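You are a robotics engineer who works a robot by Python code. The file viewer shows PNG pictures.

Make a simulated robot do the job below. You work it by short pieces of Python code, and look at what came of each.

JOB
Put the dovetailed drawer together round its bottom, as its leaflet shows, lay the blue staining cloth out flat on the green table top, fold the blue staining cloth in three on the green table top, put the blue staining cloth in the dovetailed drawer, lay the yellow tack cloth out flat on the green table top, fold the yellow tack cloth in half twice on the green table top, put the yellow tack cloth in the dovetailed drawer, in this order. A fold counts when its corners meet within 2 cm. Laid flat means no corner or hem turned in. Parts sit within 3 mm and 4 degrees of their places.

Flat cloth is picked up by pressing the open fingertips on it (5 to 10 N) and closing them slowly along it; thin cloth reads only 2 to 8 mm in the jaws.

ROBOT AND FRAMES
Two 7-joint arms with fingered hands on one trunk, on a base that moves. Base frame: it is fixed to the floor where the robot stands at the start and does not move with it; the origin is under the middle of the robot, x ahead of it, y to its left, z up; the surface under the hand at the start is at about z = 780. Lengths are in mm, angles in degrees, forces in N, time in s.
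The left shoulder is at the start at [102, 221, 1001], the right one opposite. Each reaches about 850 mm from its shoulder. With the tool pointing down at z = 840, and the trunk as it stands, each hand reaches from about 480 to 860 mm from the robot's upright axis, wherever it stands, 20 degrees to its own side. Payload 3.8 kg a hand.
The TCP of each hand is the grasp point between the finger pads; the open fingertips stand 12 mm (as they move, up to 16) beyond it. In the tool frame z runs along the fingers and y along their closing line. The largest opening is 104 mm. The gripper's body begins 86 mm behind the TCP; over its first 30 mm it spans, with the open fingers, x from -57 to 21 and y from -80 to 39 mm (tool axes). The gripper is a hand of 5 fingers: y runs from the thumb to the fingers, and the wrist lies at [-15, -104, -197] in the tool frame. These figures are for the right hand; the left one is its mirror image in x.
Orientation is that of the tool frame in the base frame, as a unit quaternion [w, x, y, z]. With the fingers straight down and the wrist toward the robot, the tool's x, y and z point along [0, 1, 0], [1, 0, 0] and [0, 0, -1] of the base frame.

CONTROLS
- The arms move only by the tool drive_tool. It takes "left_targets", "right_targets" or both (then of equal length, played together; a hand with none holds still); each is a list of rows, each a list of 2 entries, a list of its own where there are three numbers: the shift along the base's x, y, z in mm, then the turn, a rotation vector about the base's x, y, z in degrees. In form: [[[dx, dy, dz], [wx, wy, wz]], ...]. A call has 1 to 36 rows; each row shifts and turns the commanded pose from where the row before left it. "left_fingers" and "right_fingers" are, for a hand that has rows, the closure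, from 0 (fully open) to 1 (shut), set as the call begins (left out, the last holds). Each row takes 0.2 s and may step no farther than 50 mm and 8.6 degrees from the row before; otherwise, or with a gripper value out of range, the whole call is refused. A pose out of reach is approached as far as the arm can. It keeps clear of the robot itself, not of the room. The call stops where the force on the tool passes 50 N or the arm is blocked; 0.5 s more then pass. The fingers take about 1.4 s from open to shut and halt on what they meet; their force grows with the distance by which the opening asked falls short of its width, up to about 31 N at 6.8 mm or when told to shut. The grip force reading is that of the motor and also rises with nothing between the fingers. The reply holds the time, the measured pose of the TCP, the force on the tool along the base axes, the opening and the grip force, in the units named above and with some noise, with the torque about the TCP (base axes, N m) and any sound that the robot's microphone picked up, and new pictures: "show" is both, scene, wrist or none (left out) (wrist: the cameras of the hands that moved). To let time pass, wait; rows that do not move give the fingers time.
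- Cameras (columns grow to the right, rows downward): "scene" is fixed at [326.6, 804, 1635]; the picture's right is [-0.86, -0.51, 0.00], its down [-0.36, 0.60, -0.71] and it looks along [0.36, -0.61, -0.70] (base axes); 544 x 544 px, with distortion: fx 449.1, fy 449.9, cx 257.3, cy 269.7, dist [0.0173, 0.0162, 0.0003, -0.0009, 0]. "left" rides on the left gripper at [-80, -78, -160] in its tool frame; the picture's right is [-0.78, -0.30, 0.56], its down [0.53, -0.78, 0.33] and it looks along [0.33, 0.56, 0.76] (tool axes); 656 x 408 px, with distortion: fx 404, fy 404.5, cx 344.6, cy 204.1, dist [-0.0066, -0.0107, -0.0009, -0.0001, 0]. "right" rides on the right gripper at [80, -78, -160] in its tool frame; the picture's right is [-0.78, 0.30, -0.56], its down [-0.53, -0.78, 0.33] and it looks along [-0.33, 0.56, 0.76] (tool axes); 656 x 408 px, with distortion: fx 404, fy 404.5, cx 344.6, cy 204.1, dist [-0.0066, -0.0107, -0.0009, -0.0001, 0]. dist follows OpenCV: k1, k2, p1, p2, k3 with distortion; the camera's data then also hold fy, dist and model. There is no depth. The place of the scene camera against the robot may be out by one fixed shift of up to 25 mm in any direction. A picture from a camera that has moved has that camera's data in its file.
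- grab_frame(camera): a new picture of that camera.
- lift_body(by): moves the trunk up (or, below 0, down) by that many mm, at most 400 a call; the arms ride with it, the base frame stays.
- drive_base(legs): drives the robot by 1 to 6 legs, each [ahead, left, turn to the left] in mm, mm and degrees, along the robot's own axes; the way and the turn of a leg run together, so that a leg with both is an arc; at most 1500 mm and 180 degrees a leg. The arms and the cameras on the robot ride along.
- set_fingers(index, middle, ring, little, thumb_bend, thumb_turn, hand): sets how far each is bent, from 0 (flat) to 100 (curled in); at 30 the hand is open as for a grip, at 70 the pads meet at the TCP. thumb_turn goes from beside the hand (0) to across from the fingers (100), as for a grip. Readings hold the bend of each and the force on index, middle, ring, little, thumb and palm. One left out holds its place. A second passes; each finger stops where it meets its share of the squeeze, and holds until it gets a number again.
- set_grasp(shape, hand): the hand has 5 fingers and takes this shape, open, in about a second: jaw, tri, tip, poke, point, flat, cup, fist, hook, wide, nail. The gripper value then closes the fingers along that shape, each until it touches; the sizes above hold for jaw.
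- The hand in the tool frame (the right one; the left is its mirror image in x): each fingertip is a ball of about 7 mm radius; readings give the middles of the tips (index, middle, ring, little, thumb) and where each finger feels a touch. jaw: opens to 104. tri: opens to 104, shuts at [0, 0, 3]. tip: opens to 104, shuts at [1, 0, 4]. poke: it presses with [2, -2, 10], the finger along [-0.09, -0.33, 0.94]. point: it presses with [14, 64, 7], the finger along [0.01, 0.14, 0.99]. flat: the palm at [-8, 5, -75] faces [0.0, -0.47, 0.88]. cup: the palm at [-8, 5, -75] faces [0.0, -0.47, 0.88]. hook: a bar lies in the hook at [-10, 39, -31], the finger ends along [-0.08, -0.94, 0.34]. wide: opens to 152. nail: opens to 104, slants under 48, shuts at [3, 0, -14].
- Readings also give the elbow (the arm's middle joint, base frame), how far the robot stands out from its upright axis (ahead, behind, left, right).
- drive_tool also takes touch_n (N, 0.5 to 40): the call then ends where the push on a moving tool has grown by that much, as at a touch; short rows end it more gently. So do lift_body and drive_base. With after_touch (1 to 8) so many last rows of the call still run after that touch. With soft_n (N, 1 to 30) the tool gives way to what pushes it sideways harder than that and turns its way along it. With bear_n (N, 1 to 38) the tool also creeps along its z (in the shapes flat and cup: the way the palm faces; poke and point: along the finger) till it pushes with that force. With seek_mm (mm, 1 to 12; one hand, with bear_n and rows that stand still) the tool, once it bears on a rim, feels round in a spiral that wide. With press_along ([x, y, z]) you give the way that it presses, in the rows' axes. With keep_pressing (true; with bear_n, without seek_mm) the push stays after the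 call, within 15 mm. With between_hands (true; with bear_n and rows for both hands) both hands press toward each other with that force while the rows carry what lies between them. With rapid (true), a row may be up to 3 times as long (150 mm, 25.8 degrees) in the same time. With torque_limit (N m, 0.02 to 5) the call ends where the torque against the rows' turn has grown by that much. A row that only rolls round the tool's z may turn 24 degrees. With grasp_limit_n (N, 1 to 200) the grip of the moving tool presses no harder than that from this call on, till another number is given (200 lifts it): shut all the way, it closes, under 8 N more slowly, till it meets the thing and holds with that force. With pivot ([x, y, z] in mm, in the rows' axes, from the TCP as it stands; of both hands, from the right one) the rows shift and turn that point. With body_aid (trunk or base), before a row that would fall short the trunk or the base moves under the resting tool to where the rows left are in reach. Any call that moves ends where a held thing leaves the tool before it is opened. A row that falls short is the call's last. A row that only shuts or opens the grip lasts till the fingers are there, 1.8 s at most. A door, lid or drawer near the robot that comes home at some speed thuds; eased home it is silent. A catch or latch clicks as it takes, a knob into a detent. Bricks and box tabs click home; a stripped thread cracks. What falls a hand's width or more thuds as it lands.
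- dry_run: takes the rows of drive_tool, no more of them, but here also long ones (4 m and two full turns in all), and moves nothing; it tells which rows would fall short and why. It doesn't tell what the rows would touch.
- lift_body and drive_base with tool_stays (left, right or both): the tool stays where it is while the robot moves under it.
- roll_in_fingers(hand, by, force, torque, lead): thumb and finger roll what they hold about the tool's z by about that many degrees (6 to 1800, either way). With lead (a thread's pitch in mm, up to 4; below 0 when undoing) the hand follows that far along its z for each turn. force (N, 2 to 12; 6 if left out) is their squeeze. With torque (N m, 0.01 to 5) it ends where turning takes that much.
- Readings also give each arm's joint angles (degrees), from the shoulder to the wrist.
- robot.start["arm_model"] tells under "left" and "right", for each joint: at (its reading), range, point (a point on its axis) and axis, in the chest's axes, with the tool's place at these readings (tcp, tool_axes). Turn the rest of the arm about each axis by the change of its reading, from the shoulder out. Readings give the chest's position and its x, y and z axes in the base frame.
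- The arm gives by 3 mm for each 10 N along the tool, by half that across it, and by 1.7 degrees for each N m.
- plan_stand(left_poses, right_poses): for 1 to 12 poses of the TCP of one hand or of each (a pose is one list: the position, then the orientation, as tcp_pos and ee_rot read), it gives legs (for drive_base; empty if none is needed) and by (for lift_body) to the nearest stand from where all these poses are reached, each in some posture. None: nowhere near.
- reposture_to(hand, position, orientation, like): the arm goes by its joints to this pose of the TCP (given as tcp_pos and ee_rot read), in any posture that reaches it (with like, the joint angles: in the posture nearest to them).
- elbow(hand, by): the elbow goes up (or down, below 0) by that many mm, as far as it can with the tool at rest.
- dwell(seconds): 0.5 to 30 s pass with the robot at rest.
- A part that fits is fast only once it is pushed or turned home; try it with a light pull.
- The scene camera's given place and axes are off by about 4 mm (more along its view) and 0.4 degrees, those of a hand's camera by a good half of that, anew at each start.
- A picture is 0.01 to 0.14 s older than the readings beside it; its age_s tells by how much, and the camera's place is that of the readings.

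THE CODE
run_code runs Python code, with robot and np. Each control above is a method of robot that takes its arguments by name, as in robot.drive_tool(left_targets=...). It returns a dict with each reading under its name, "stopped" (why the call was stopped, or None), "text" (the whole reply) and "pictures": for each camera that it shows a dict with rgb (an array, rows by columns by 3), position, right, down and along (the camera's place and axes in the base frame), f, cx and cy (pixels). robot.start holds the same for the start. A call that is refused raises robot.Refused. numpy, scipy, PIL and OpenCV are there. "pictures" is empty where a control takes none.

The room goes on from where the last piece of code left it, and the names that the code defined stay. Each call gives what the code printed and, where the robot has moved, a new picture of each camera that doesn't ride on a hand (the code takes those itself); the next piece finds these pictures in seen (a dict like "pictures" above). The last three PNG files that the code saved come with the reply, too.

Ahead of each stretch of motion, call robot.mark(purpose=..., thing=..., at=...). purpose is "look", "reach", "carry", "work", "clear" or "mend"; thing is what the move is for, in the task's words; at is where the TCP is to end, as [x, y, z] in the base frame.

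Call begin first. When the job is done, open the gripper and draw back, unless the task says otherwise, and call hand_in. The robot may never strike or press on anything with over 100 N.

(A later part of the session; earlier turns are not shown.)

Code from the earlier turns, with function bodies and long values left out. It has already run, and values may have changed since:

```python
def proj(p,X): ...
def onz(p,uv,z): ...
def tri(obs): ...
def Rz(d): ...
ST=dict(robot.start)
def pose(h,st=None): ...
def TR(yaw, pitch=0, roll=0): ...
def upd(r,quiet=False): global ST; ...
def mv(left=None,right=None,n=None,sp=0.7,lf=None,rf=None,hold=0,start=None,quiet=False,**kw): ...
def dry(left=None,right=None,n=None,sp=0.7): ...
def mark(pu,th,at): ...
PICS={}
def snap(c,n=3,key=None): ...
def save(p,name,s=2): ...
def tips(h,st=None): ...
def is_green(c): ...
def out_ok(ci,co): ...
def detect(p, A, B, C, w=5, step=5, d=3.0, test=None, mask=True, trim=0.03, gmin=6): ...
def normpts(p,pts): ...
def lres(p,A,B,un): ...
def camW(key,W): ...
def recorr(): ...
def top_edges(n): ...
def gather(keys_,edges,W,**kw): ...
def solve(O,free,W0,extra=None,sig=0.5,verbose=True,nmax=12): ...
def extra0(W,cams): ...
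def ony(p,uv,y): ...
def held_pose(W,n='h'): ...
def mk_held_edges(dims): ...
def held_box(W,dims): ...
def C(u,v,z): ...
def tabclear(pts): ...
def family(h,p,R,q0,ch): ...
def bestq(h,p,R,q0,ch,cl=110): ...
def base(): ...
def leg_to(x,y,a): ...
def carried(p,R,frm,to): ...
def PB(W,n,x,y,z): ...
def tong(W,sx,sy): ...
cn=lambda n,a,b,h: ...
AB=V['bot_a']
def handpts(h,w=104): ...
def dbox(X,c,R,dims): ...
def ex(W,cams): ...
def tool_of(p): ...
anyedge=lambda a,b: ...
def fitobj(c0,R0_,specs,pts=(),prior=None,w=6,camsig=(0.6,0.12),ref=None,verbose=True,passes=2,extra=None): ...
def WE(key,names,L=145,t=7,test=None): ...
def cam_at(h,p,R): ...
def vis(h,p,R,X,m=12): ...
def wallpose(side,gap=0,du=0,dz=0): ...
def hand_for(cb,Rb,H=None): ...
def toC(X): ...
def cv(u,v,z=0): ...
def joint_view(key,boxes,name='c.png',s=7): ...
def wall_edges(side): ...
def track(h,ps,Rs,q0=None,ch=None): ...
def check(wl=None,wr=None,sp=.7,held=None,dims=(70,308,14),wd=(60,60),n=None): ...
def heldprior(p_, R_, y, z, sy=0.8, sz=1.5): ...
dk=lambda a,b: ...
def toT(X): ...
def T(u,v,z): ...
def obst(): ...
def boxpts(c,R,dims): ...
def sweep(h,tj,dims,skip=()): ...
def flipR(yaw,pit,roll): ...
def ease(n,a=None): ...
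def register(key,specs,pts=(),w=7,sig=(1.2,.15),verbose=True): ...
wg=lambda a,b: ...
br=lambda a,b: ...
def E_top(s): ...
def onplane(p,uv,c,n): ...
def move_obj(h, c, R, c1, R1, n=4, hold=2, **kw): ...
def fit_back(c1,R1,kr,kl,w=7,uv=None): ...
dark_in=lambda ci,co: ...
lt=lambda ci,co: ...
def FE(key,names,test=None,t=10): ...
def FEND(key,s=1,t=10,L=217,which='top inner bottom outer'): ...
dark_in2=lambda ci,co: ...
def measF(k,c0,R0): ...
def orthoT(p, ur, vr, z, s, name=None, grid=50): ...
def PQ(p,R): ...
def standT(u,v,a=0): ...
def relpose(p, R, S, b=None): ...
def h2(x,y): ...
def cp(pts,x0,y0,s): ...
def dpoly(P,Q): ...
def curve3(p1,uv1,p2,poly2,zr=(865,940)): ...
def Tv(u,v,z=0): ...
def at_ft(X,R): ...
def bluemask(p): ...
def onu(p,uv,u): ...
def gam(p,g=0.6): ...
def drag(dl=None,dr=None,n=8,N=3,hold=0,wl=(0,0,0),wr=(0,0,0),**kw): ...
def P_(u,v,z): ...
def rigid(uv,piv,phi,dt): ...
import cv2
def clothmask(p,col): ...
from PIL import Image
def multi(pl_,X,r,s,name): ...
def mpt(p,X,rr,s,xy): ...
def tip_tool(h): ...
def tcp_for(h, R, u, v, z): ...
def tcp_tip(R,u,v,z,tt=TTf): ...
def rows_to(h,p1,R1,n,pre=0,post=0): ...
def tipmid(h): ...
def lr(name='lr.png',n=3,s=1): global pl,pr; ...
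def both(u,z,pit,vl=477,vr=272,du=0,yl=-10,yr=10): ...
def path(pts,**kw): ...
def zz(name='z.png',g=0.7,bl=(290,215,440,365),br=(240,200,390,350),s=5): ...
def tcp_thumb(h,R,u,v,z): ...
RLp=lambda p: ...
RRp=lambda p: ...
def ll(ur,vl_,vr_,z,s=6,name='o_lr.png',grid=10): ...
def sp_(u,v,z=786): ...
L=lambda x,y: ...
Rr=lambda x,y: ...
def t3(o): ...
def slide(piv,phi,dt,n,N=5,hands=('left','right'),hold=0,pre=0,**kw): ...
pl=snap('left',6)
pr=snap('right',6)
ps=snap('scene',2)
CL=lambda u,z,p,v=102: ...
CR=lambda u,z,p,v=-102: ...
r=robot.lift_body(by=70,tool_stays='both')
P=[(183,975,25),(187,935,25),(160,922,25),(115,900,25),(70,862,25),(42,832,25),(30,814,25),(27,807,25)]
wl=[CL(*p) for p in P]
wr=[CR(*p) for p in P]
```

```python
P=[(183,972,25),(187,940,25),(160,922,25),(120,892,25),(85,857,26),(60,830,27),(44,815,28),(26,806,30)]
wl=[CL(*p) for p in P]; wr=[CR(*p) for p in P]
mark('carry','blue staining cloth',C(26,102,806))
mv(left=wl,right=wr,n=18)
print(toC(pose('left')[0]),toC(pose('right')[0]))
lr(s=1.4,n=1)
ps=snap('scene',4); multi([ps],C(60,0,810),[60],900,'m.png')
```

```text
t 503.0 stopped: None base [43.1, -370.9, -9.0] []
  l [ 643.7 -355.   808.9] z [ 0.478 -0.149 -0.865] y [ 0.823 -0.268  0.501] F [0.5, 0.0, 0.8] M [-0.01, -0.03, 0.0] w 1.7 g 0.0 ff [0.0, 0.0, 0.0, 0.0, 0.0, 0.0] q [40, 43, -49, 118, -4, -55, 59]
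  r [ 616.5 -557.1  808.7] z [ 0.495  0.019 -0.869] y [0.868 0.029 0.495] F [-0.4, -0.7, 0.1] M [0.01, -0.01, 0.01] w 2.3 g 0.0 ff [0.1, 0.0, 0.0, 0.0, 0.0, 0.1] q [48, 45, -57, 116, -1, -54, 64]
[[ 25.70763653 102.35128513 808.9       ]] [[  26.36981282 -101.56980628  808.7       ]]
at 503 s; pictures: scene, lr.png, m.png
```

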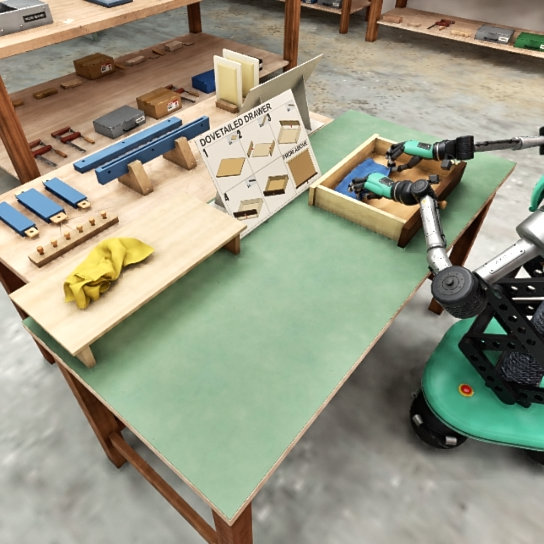

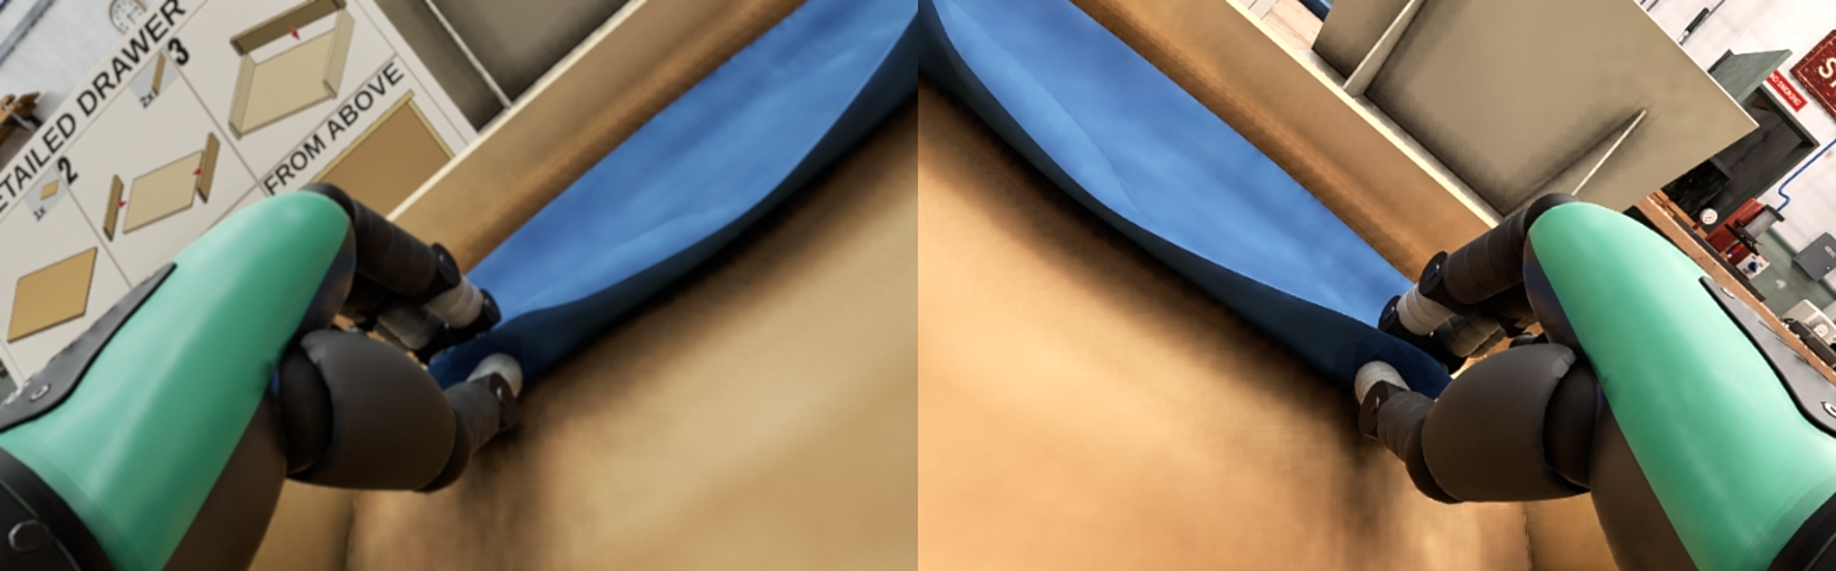

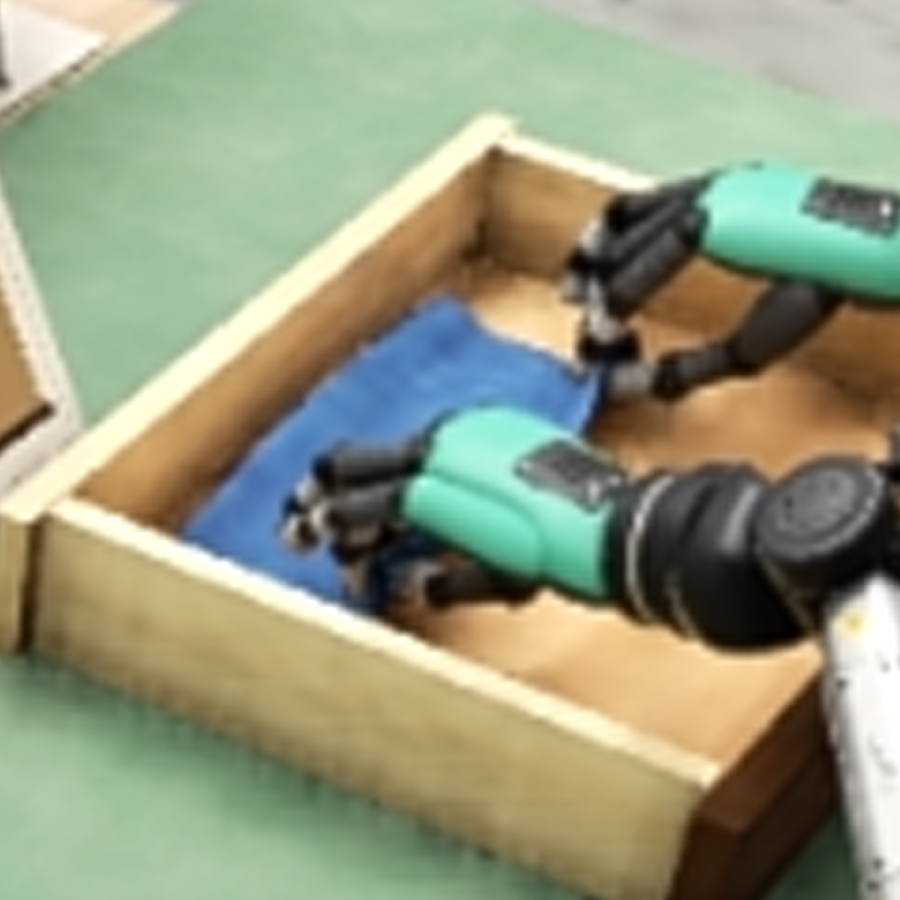

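```python
def orthoC(p,ur,vr,z,s,grid=20):
    U=np.arange(ur[1],ur[0],-1/s); V=np.arange(vr[1],vr[0],-1/s)
    UU,VV=np.meshgrid(U,V,indexing='ij')
    o=C(0,0,z); X=o+UU.reshape(-1,1)*(C(1,0,z)-o)+VV.reshape(-1,1)*(C(0,1,z)-o)
    uv=proj(p,X).reshape(len(U),len(V),2).astype(np.float32)
    im=cv2.remap(np.clip(p['rgb'],0,255).astype(np.uint8),uv[...,0],uv[...,1],cv2.INTER_CUBIC)
    for u in np.arange(np.ceil(ur[0]/grid)*grid,ur[1],grid):
        cv2.putText(im,'%d'%u,(2,int((ur[1]-u)*s)+4),cv2.FONT_HERSHEY_SIMPLEX,0.4,(255,0,0))
        for v in np.arange(np.ceil(vr[0]/grid)*grid,vr[1],grid):
            cv2.circle(im,(int((vr[1]-v)*s),int((ur[1]-u)*s)),1,(255,0,0),-1)
    for v in np.arange(np.ceil(vr[0]/grid)*grid,vr[1],grid): cv2.putText(im,'%d'%v,(int((vr[1]-v)*s)-12,12),cv2.FONT_HERSHEY_SIMPLEX,0.4,(255,0,0))
    return im
Image.fromarray(np.vstack([orthoC(p,(-10,190),(-190,190),797,2.2) for p in (ps,pl,pr)])).save('oc.png')
```

```text
at 503 s; pictures: oc.png
```

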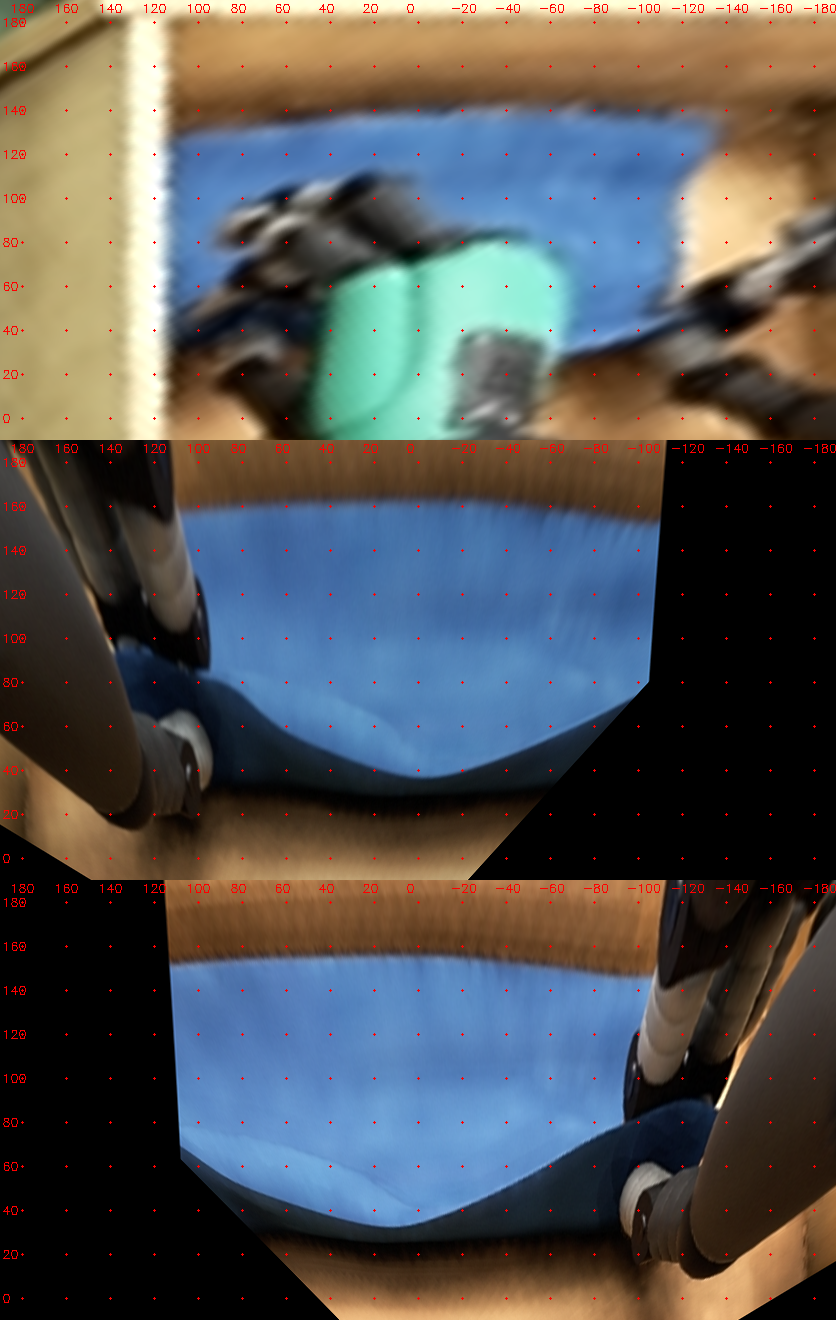

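```python
mark('clear','blue staining cloth',C(-30,102,900))
P=[(27,813,22),(27,814,14),(20,812,6),(4,810,-2),(-8,809,-5)]
wl=[CL(*p) for p in P]; wr=[CR(*p) for p in P]
mv(left=wl,right=wr,n=9,lf=0.68,rf=0.68,grasp_limit_n=20)
print(toC(tips('left')).round(1)[[0,1,4]]); print(toC(tips('right')).round(1)[[0,1,4]])
lr(s=1.4,n=1)
ps=snap('scene',4)
Image.fromarray(np.vstack([orthoC(p,(-30,170),(-190,190),797,2.2) for p in (ps,pl,pr)])).save('oc.png')
```

```text
t 505.9 stopped: None base [43.1, -370.9, -9.0] []
  l [ 608.9 -349.3  809.2] z [-0.081  0.023 -0.996] y [ 0.949 -0.304 -0.084] F [0.6, -1.2, 4.1] M [-0.06, -0.08, 0.01] w 31.0 g 0.0 ff [0.1, 0.1, 0.0, 0.0, 0.1, 0.1] q [58, 36, -49, 108, 37, -85, 42]
  r [ 581.4 -553.9  810.1] z [-0.079 -0.004 -0.997] y [ 0.996  0.039 -0.079] F [0.6, 0.0, 1.9] M [0.01, -0.06, -0.01] w 33.4 g 0.0 ff [0.0, 0.0, 0.1, 0.0, 0.1, 0.0] q [65, 38, -57, 106, 41, -81, 44]
[[ 11.6  93.7 802.8]
 [ 15.3 109.5 803.5]
 [-33.8 107.4 807.5]]
[[  12.1  -93.6  803.8]
 [  16.7 -109.9  803.9]
 [ -33.7 -107.5  809.5]]
at 506 s; pictures: scene, lr.png, oc.png
```

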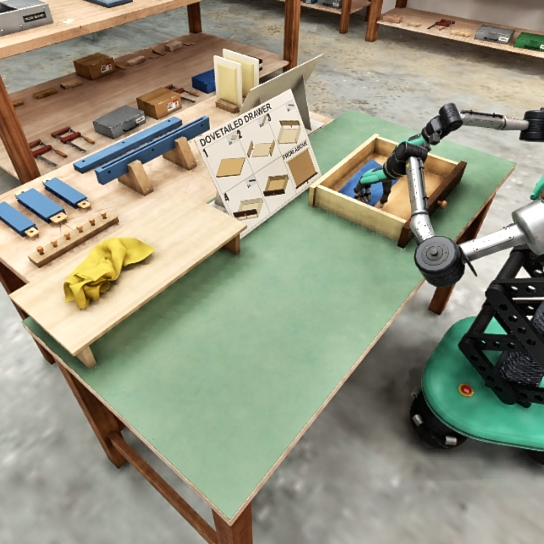

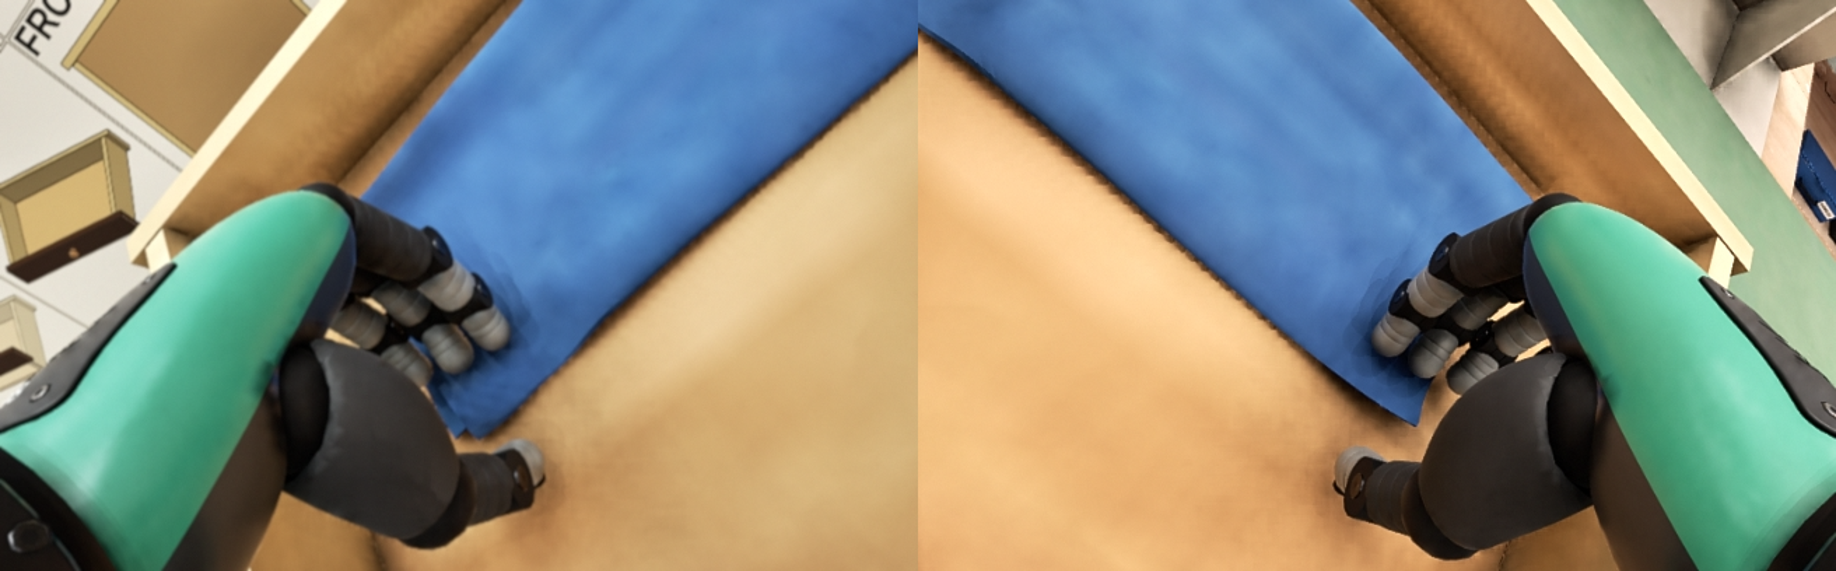

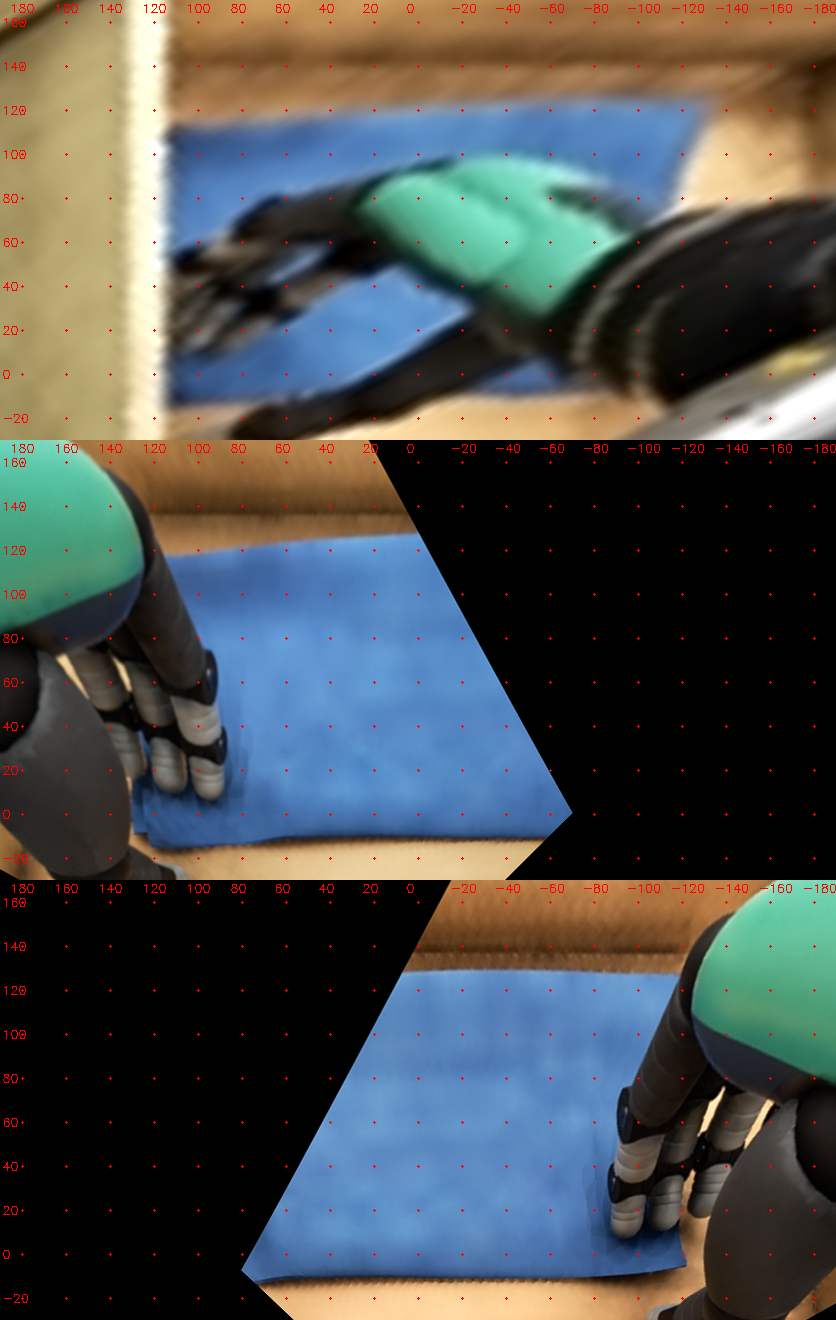

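```python
P=[(-8,835,-3),(0,880,2),(20,930,8)]
wl=[CL(*p,v=v) for p,v in zip(P,(102,108,128))]; wr=[CR(*p,v=v) for p,v in zip(P,(-102,-108,-128))]
mv(left=wl,right=wr,n=6)
lr(s=1.4,n=3)
ps=snap('scene',8)
Image.fromarray(np.vstack([orthoC(p,(-30,170),(-190,190),797,2.2) for p in (ps,pl,pr)])).save('oc.png')
```

```text
t 507.6 stopped: None base [43.1, -370.9, -9.0] []
  l [ 644.  -330.9  928.9] z [ 0.129 -0.042 -0.991] y [ 0.943 -0.302  0.136] F [-0.1, -0.3, -0.5] M [-0.02, 0.04, 0.01] w 32.0 g 0.1 ff [0.0, 0.0, 0.1, 0.0, 0.0, 0.1] q [64, 40, -41, 113, 38, -86, 39]
  r [ 607.  -582.5  927.4] z [ 0.14   0.007 -0.99 ] y [0.989 0.039 0.14 ] F [0.0, -0.5, -0.4] M [0.0, -0.03, 0.03] w 33.5 g 0.2 ff [0.0, 0.0, 0.1, 0.0, 0.0, 0.1] q [72, 43, -50, 112, 44, -81, 42]
at 508 s; pictures: scene, lr.png, oc.png
```

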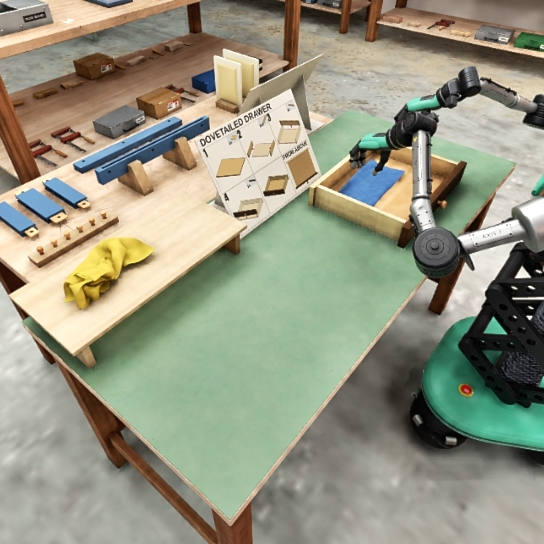

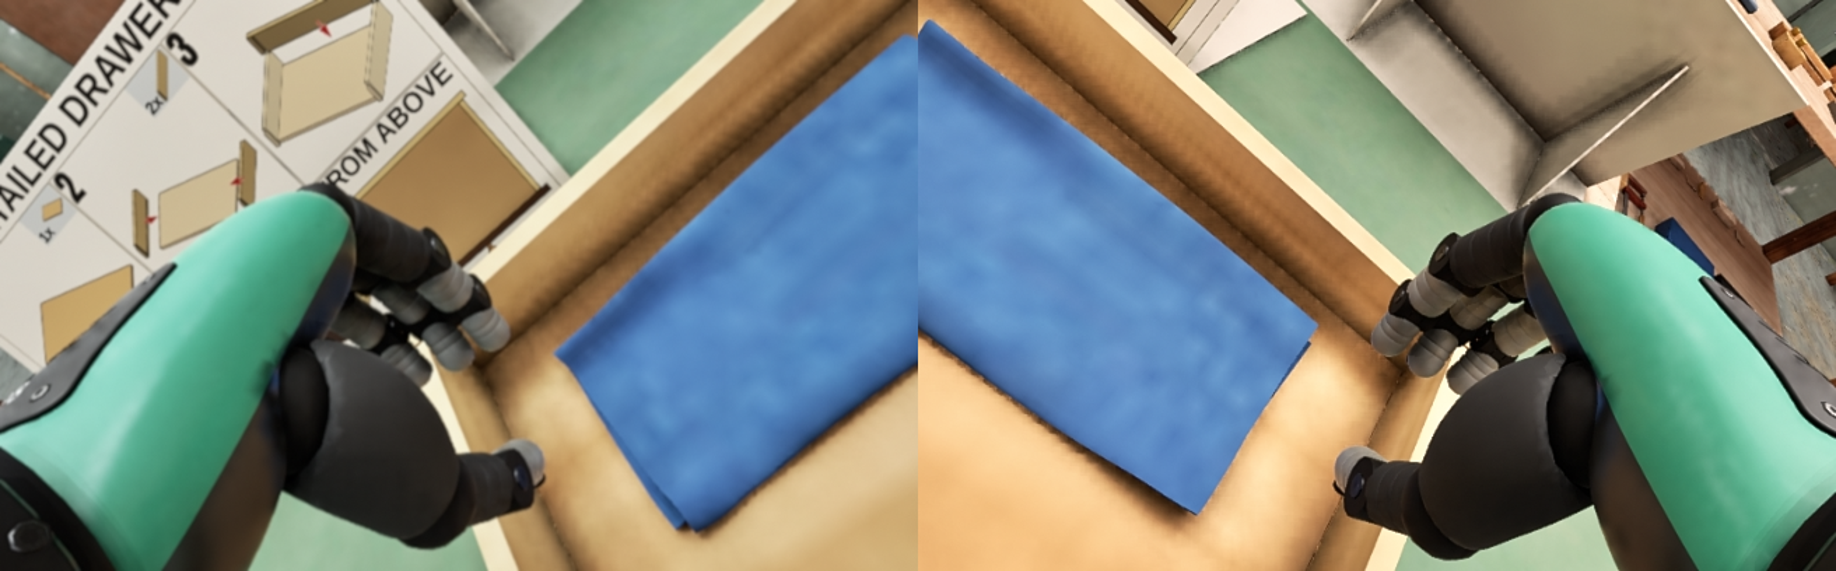

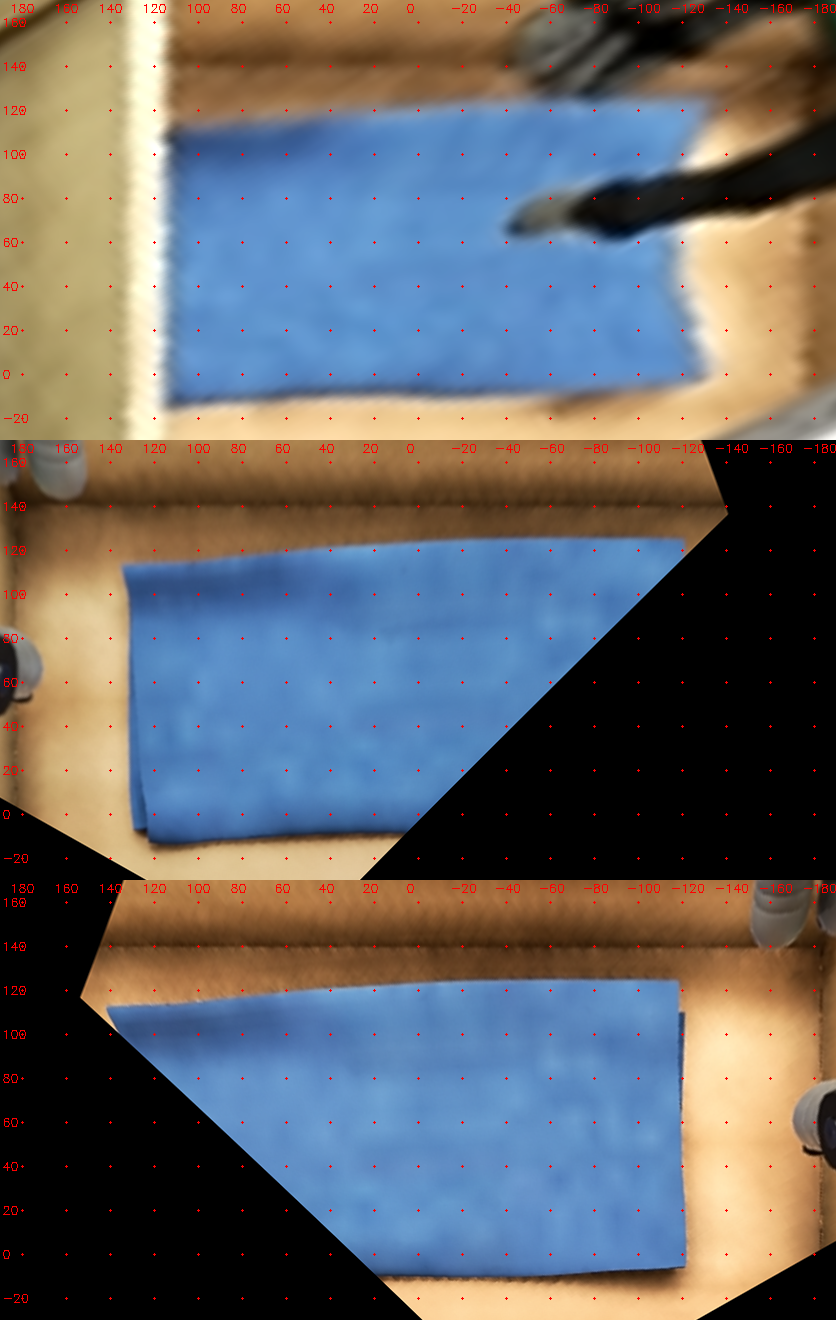

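```python
ps=snap('scene',30,'sY')
multi([ps],T(975,500,885),[58],1200,'m.png')
orthoT(ps,(860,1100),(340,680),880,3.5,'o_scene.png',20)
print([k for k in PICS.keys()])
```

```text
['S0', 'L0', 'R0', 'L1', 'S1', 'L2', 'S2', 'L3', 'L4', 'L5', 'L6', 'R1', 'R2', 'R3', 'L7', 'R4', 'L8', 'L9', 'R5', 'L10', 'R6', 'L11', 'R7', 'L12', 'L13', 'L14', 'L15', 'L16', 'L17', 'L18', 'L19', 'R8', 'R9', 'R10', 'R11', 'R12', 'R13', 'L20', 'L21', 'R14', 'L22', 'R15', 'R16', 'L23', 'R17', 'L24', 'R18', 'L25', 'S3', 'L26', 'R19', 'L27', 'L28', 'L29', 'R20', 'S4', 'R21', 'L30', 'S5', 'R22', 'L31', 'S6', 'R23', 'R24', 'R25', 'S7', 'L32', 'L33', 'S8', 'L34', 'L35', 'S9', 'L36', 'R26', 'S10', 'L37', 'R27', 'S11', 'L38', 'R28', 'xscene', 'xleft', 'xright', 'f1l', 'f1r', 'f1s', 'f2l', 'f2r', 'f2s', 'f3l', 'f3r', 'f4l', 'f4r', 'f4s', 'f5l', 'f5r', 'f5s', 'cmp', 'f6l', 'f6r', 'f7l', 'f7r', 'f8l', 'f8r', 'f9l', 'f9r', 'f9s', 'cl0', 'd1l', 'd1r', 'd1s', 'b1l', 'b1r', 'b1s', 'b2l', 'b2r', 'b3r', 'b4l', 'b4r', 'b5l', 'b5r', 'b6l', 'b6r', 'b7r', 'b8l', 'b8r', 'b9l', 'b9r', 'b10l', 'b10r', 't1l', 't1r', 't2l', 't2r', 't3l', 't3r', 'h1l', 'h1r', 'h1s', 'h2l', 'h2r', 'h2s', 'h3l', 'h3r', 'h3s', 'h4l', 'h4r', 'h4s', 'h5l', 'h5r', 'h5s', 'h6l', 'h6r', 'h6s', 'h7l', 'h7r', 'h7s', 'h8l', 'h8r', 'h8s', 'h9l', 'h9r', 'h9s', 'h10l', 'h10r', 'h10s', 'h11l', 'h11r', 'h11s', 'h12l', 'h12r', 'h12s', 'h13l', 'h13r', 'h14l', 'h14r', 'h14s', 'h15l', 'h15r', 'h15s', 'h16l', 'h16r', 'h16s', 'h17r', 'h17s', 'h18r', 'h19r', 's0', 'l0', 'r0', 's1', 'l1', 's2', 'l2', 's3', 'l3', 's4', 'l4', 's5', 'l5', 's6', 'l6', 's7', 'l7', 'r7', 'l8', 'r8', 'sY']
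at 508 s; pictures: m.png, o_scene.png
```

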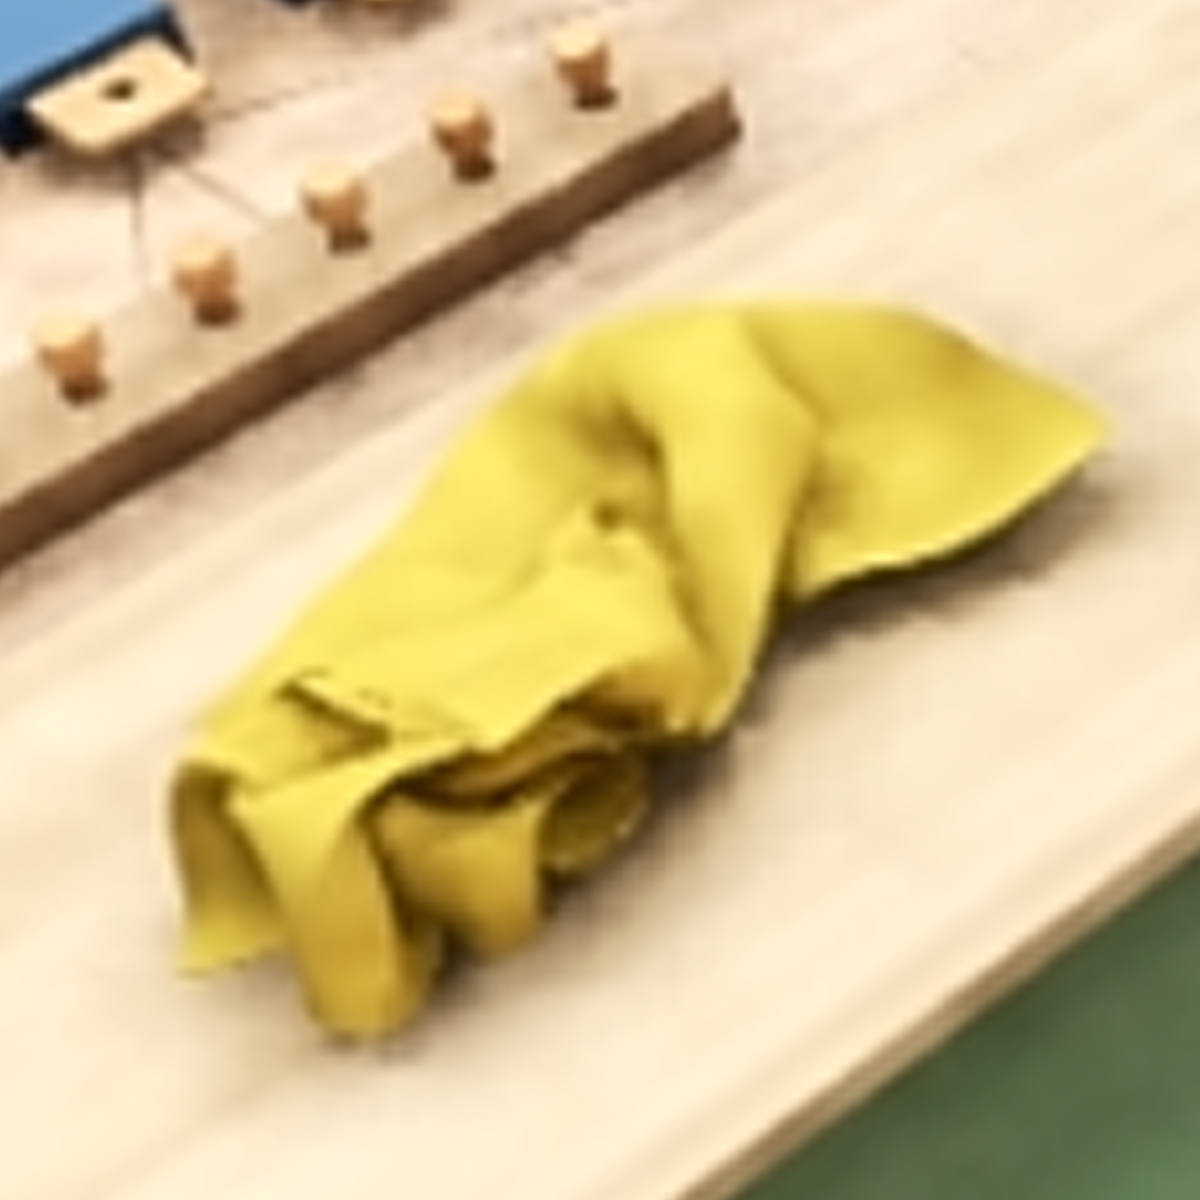

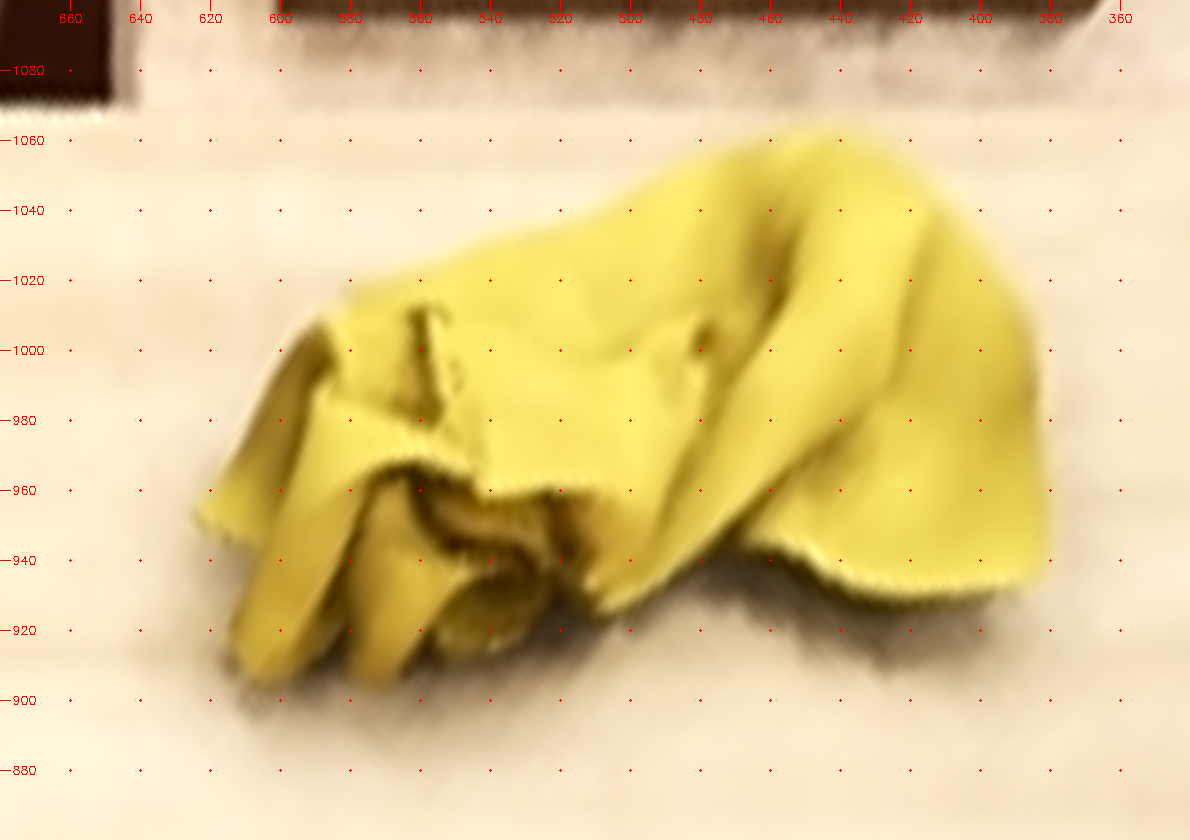

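```python
sc=[]
for k,p in PICS.items():
    try:
        if p['rgb'].shape[1]!=656: continue
        m=clothmask(p,'y'); uv=np.ravel(proj(p,T(975,500,885)))
        d=(T(975,500,885)-np.array(p['position']))
        if d@np.array(p['along'])<=0: continue
        sc.append((int(m.sum()),k,toT(np.array(p['position']))[0].round().tolist(),uv.round().tolist()))
    except Exception as e: pass
sc.sort(reverse=True)
for s in sc[:16]: print(s)
ims=[np.clip(PICS[s[1]]['rgb'],0,255).astype(np.uint8) for s in sc[:6]]
Image.fromarray(np.vstack([np.hstack(ims[i:i+2]) for i in (0,2,4)])).save('y.png')
```

```text
(17361, 'f1r', [736.0, -336.0, 1087.0], [39109725156.0, 57781091717.0])
(16019, 'R18', [478.0, -378.0, 1073.0], [337.0, -187.0])
(15871, 'R16', [476.0, -330.0, 954.0], [418.0, -216.0])
(13880, 'R17', [477.0, -330.0, 954.0], [418.0, -216.0])
(13570, 'R15', [476.0, -330.0, 954.0], [418.0, -216.0])
(11175, 'h8l', [582.0, 359.0, 995.0], [123.0, 112.0])
(10548, 'h10l', [592.0, 304.0, 984.0], [56.0, 104.0])
(10545, 'b1l', [779.0, 357.0, 1165.0], [304.0, 287.0])
(10469, 'b2l', [780.0, 356.0, 1164.0], [303.0, 288.0])
(10446, 'b5l', [780.0, 356.0, 1164.0], [303.0, 288.0])
(10288, 'b4l', [780.0, 356.0, 1164.0], [303.0, 288.0])
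(9060, 'l6', [674.0, 369.0, 951.0], [104.0, -19.0])
(8699, 'h12l', [538.0, 376.0, 1001.0], [129.0, 65.0])
(8696, 'R1', [520.0, -516.0, 1229.0], [20913.0, 20026.0])
(8415, 'f8r', [428.0, -279.0, 1049.0], [1688.0, 2529.0])
(8397, 'L36', [581.0, 155.0, 1026.0], [68.0, 138.0])
at 508 s; pictures: y.png
```

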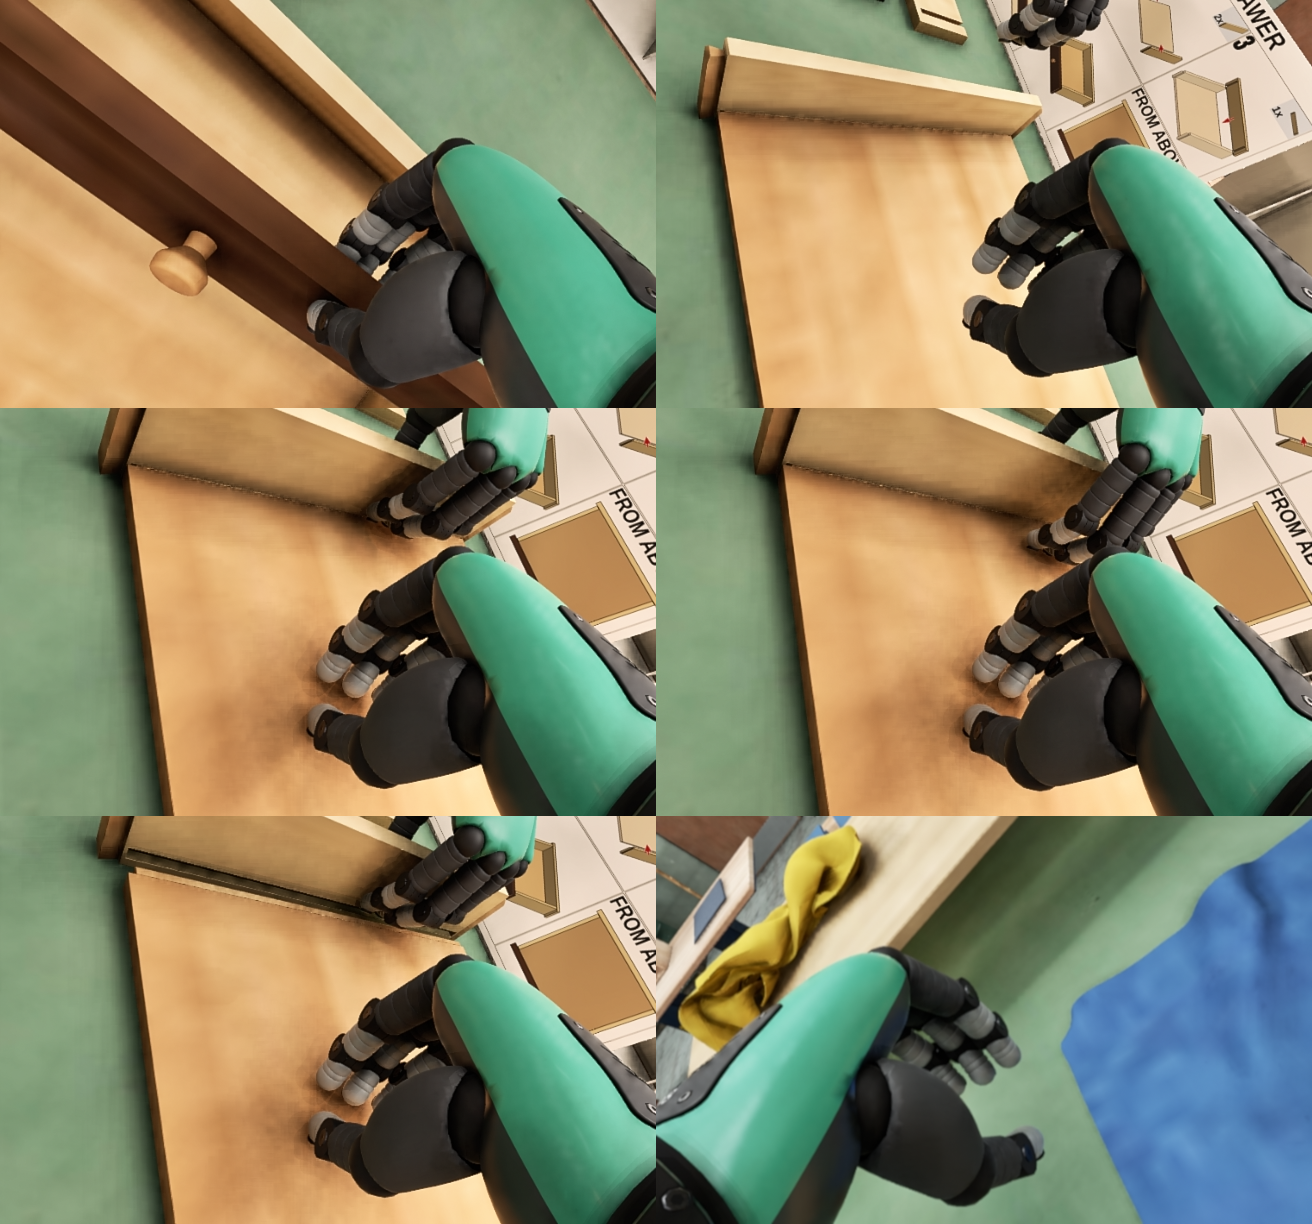

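```python
mark('reach','yellow tack cloth',T(860,500,1030))
b=base(); print(b)
SY=standT(160,500)
def relp(f,l,z,yaw,pit):
    x,y,a=ST['robot x, y, heading']; return (np.array([x,y,0])+Rz(a)@np.array([f,l,z]),TR(a+yaw,pit))
wl=[relp(690,140,1025,-10,20)]; wr=[relp(690,-140,1025,10,20)]
check(wl,wr,wd=(45,45))
mv(left=wl,right=wr,n=5,lf=0.58,rf=0.58)
r=robot.drive_base(legs=[leg_to(*SY)]); upd(r)
pl=snap('left',6,'y1l'); pr=snap('right',6,'y1r'); ps=snap('scene',6,'y1s')
save(pl,'l.png',2); save(pr,'r.png',2)
print(toT(pose('left')[0]),toT(pose('right')[0]))
```

```text
[  43.1 -370.9   -9. ]
left rows 6 maxerr 0 min margin 28 elbow clear 173 end q [ 77.  32. -40.  94.  37. -76.  29.] [413. -66. 994.]
right rows 6 maxerr 0 min margin 32 elbow clear 201 end q [ 82.  36. -47.  94.  41. -73.  33.] [ 295. -791. 1016.]
hand-hand [132, 135, 142, 149, 157, 164, 167]
t 509.2 stopped: None base [43.1, -370.9, -9.0] []
  l [ 744.7 -339.7 1024.2] z [ 0.321 -0.114 -0.94 ] y [ 0.889 -0.306  0.341] F [0.1, 0.3, -0.5] M [0.0, -0.03, 0.0] w 42.8 g 0.1 ff [0.0, 0.0, 0.0, 0.1, 0.0, 0.1] q [77, 32, -40, 94, 37, -76, 29]
  r [ 704.8 -615.4 1026.2] z [ 0.342  0.003 -0.94 ] y [0.939 0.018 0.342] F [0.4, 0.3, 0.1] M [-0.01, 0.01, -0.02] w 43.0 g 0.0 ff [0.0, 0.0, 0.1, 0.0, 0.1, 0.0] q [82, 36, -47, 94, 41, -73, 33]
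t 518.3 stopped: stopped in leg 1: the robot was blocked (the scanner: something stands in the base's way); the commanded pose is now the measured one base [229.8, 451.6, -9.3] []
  l [ 932.2  481.8 1023.7] z [ 0.321 -0.112 -0.94 ] y [ 0.888 -0.309  0.34 ] F [-0.1, 0.2, 0.2] M [-0.01, 0.03, 0.01] w 42.8 g 0.1 ff [0.0, 0.0, 0.2, 0.0, 0.0, 0.1] q [77, 32, -40, 94, 37, -76, 29]
  r [ 889.8  206.7 1026.4] z [ 0.34   0.002 -0.94 ] y [0.94  0.013 0.34 ] F [-0.1, 0.5, 0.0] M [0.02, -0.03, -0.01] w 43.0 g 0.1 ff [0.0, 0.0, 0.1, 0.1, 0.1, 0.0] q [82, 36, -47, 94, 41, -73, 33]
[[ 840.99212044  627.58292946 1023.7       ]] [[ 844.092433    349.25190701 1026.4       ]]
at 518 s; pictures: scene, l.png, r.png
```

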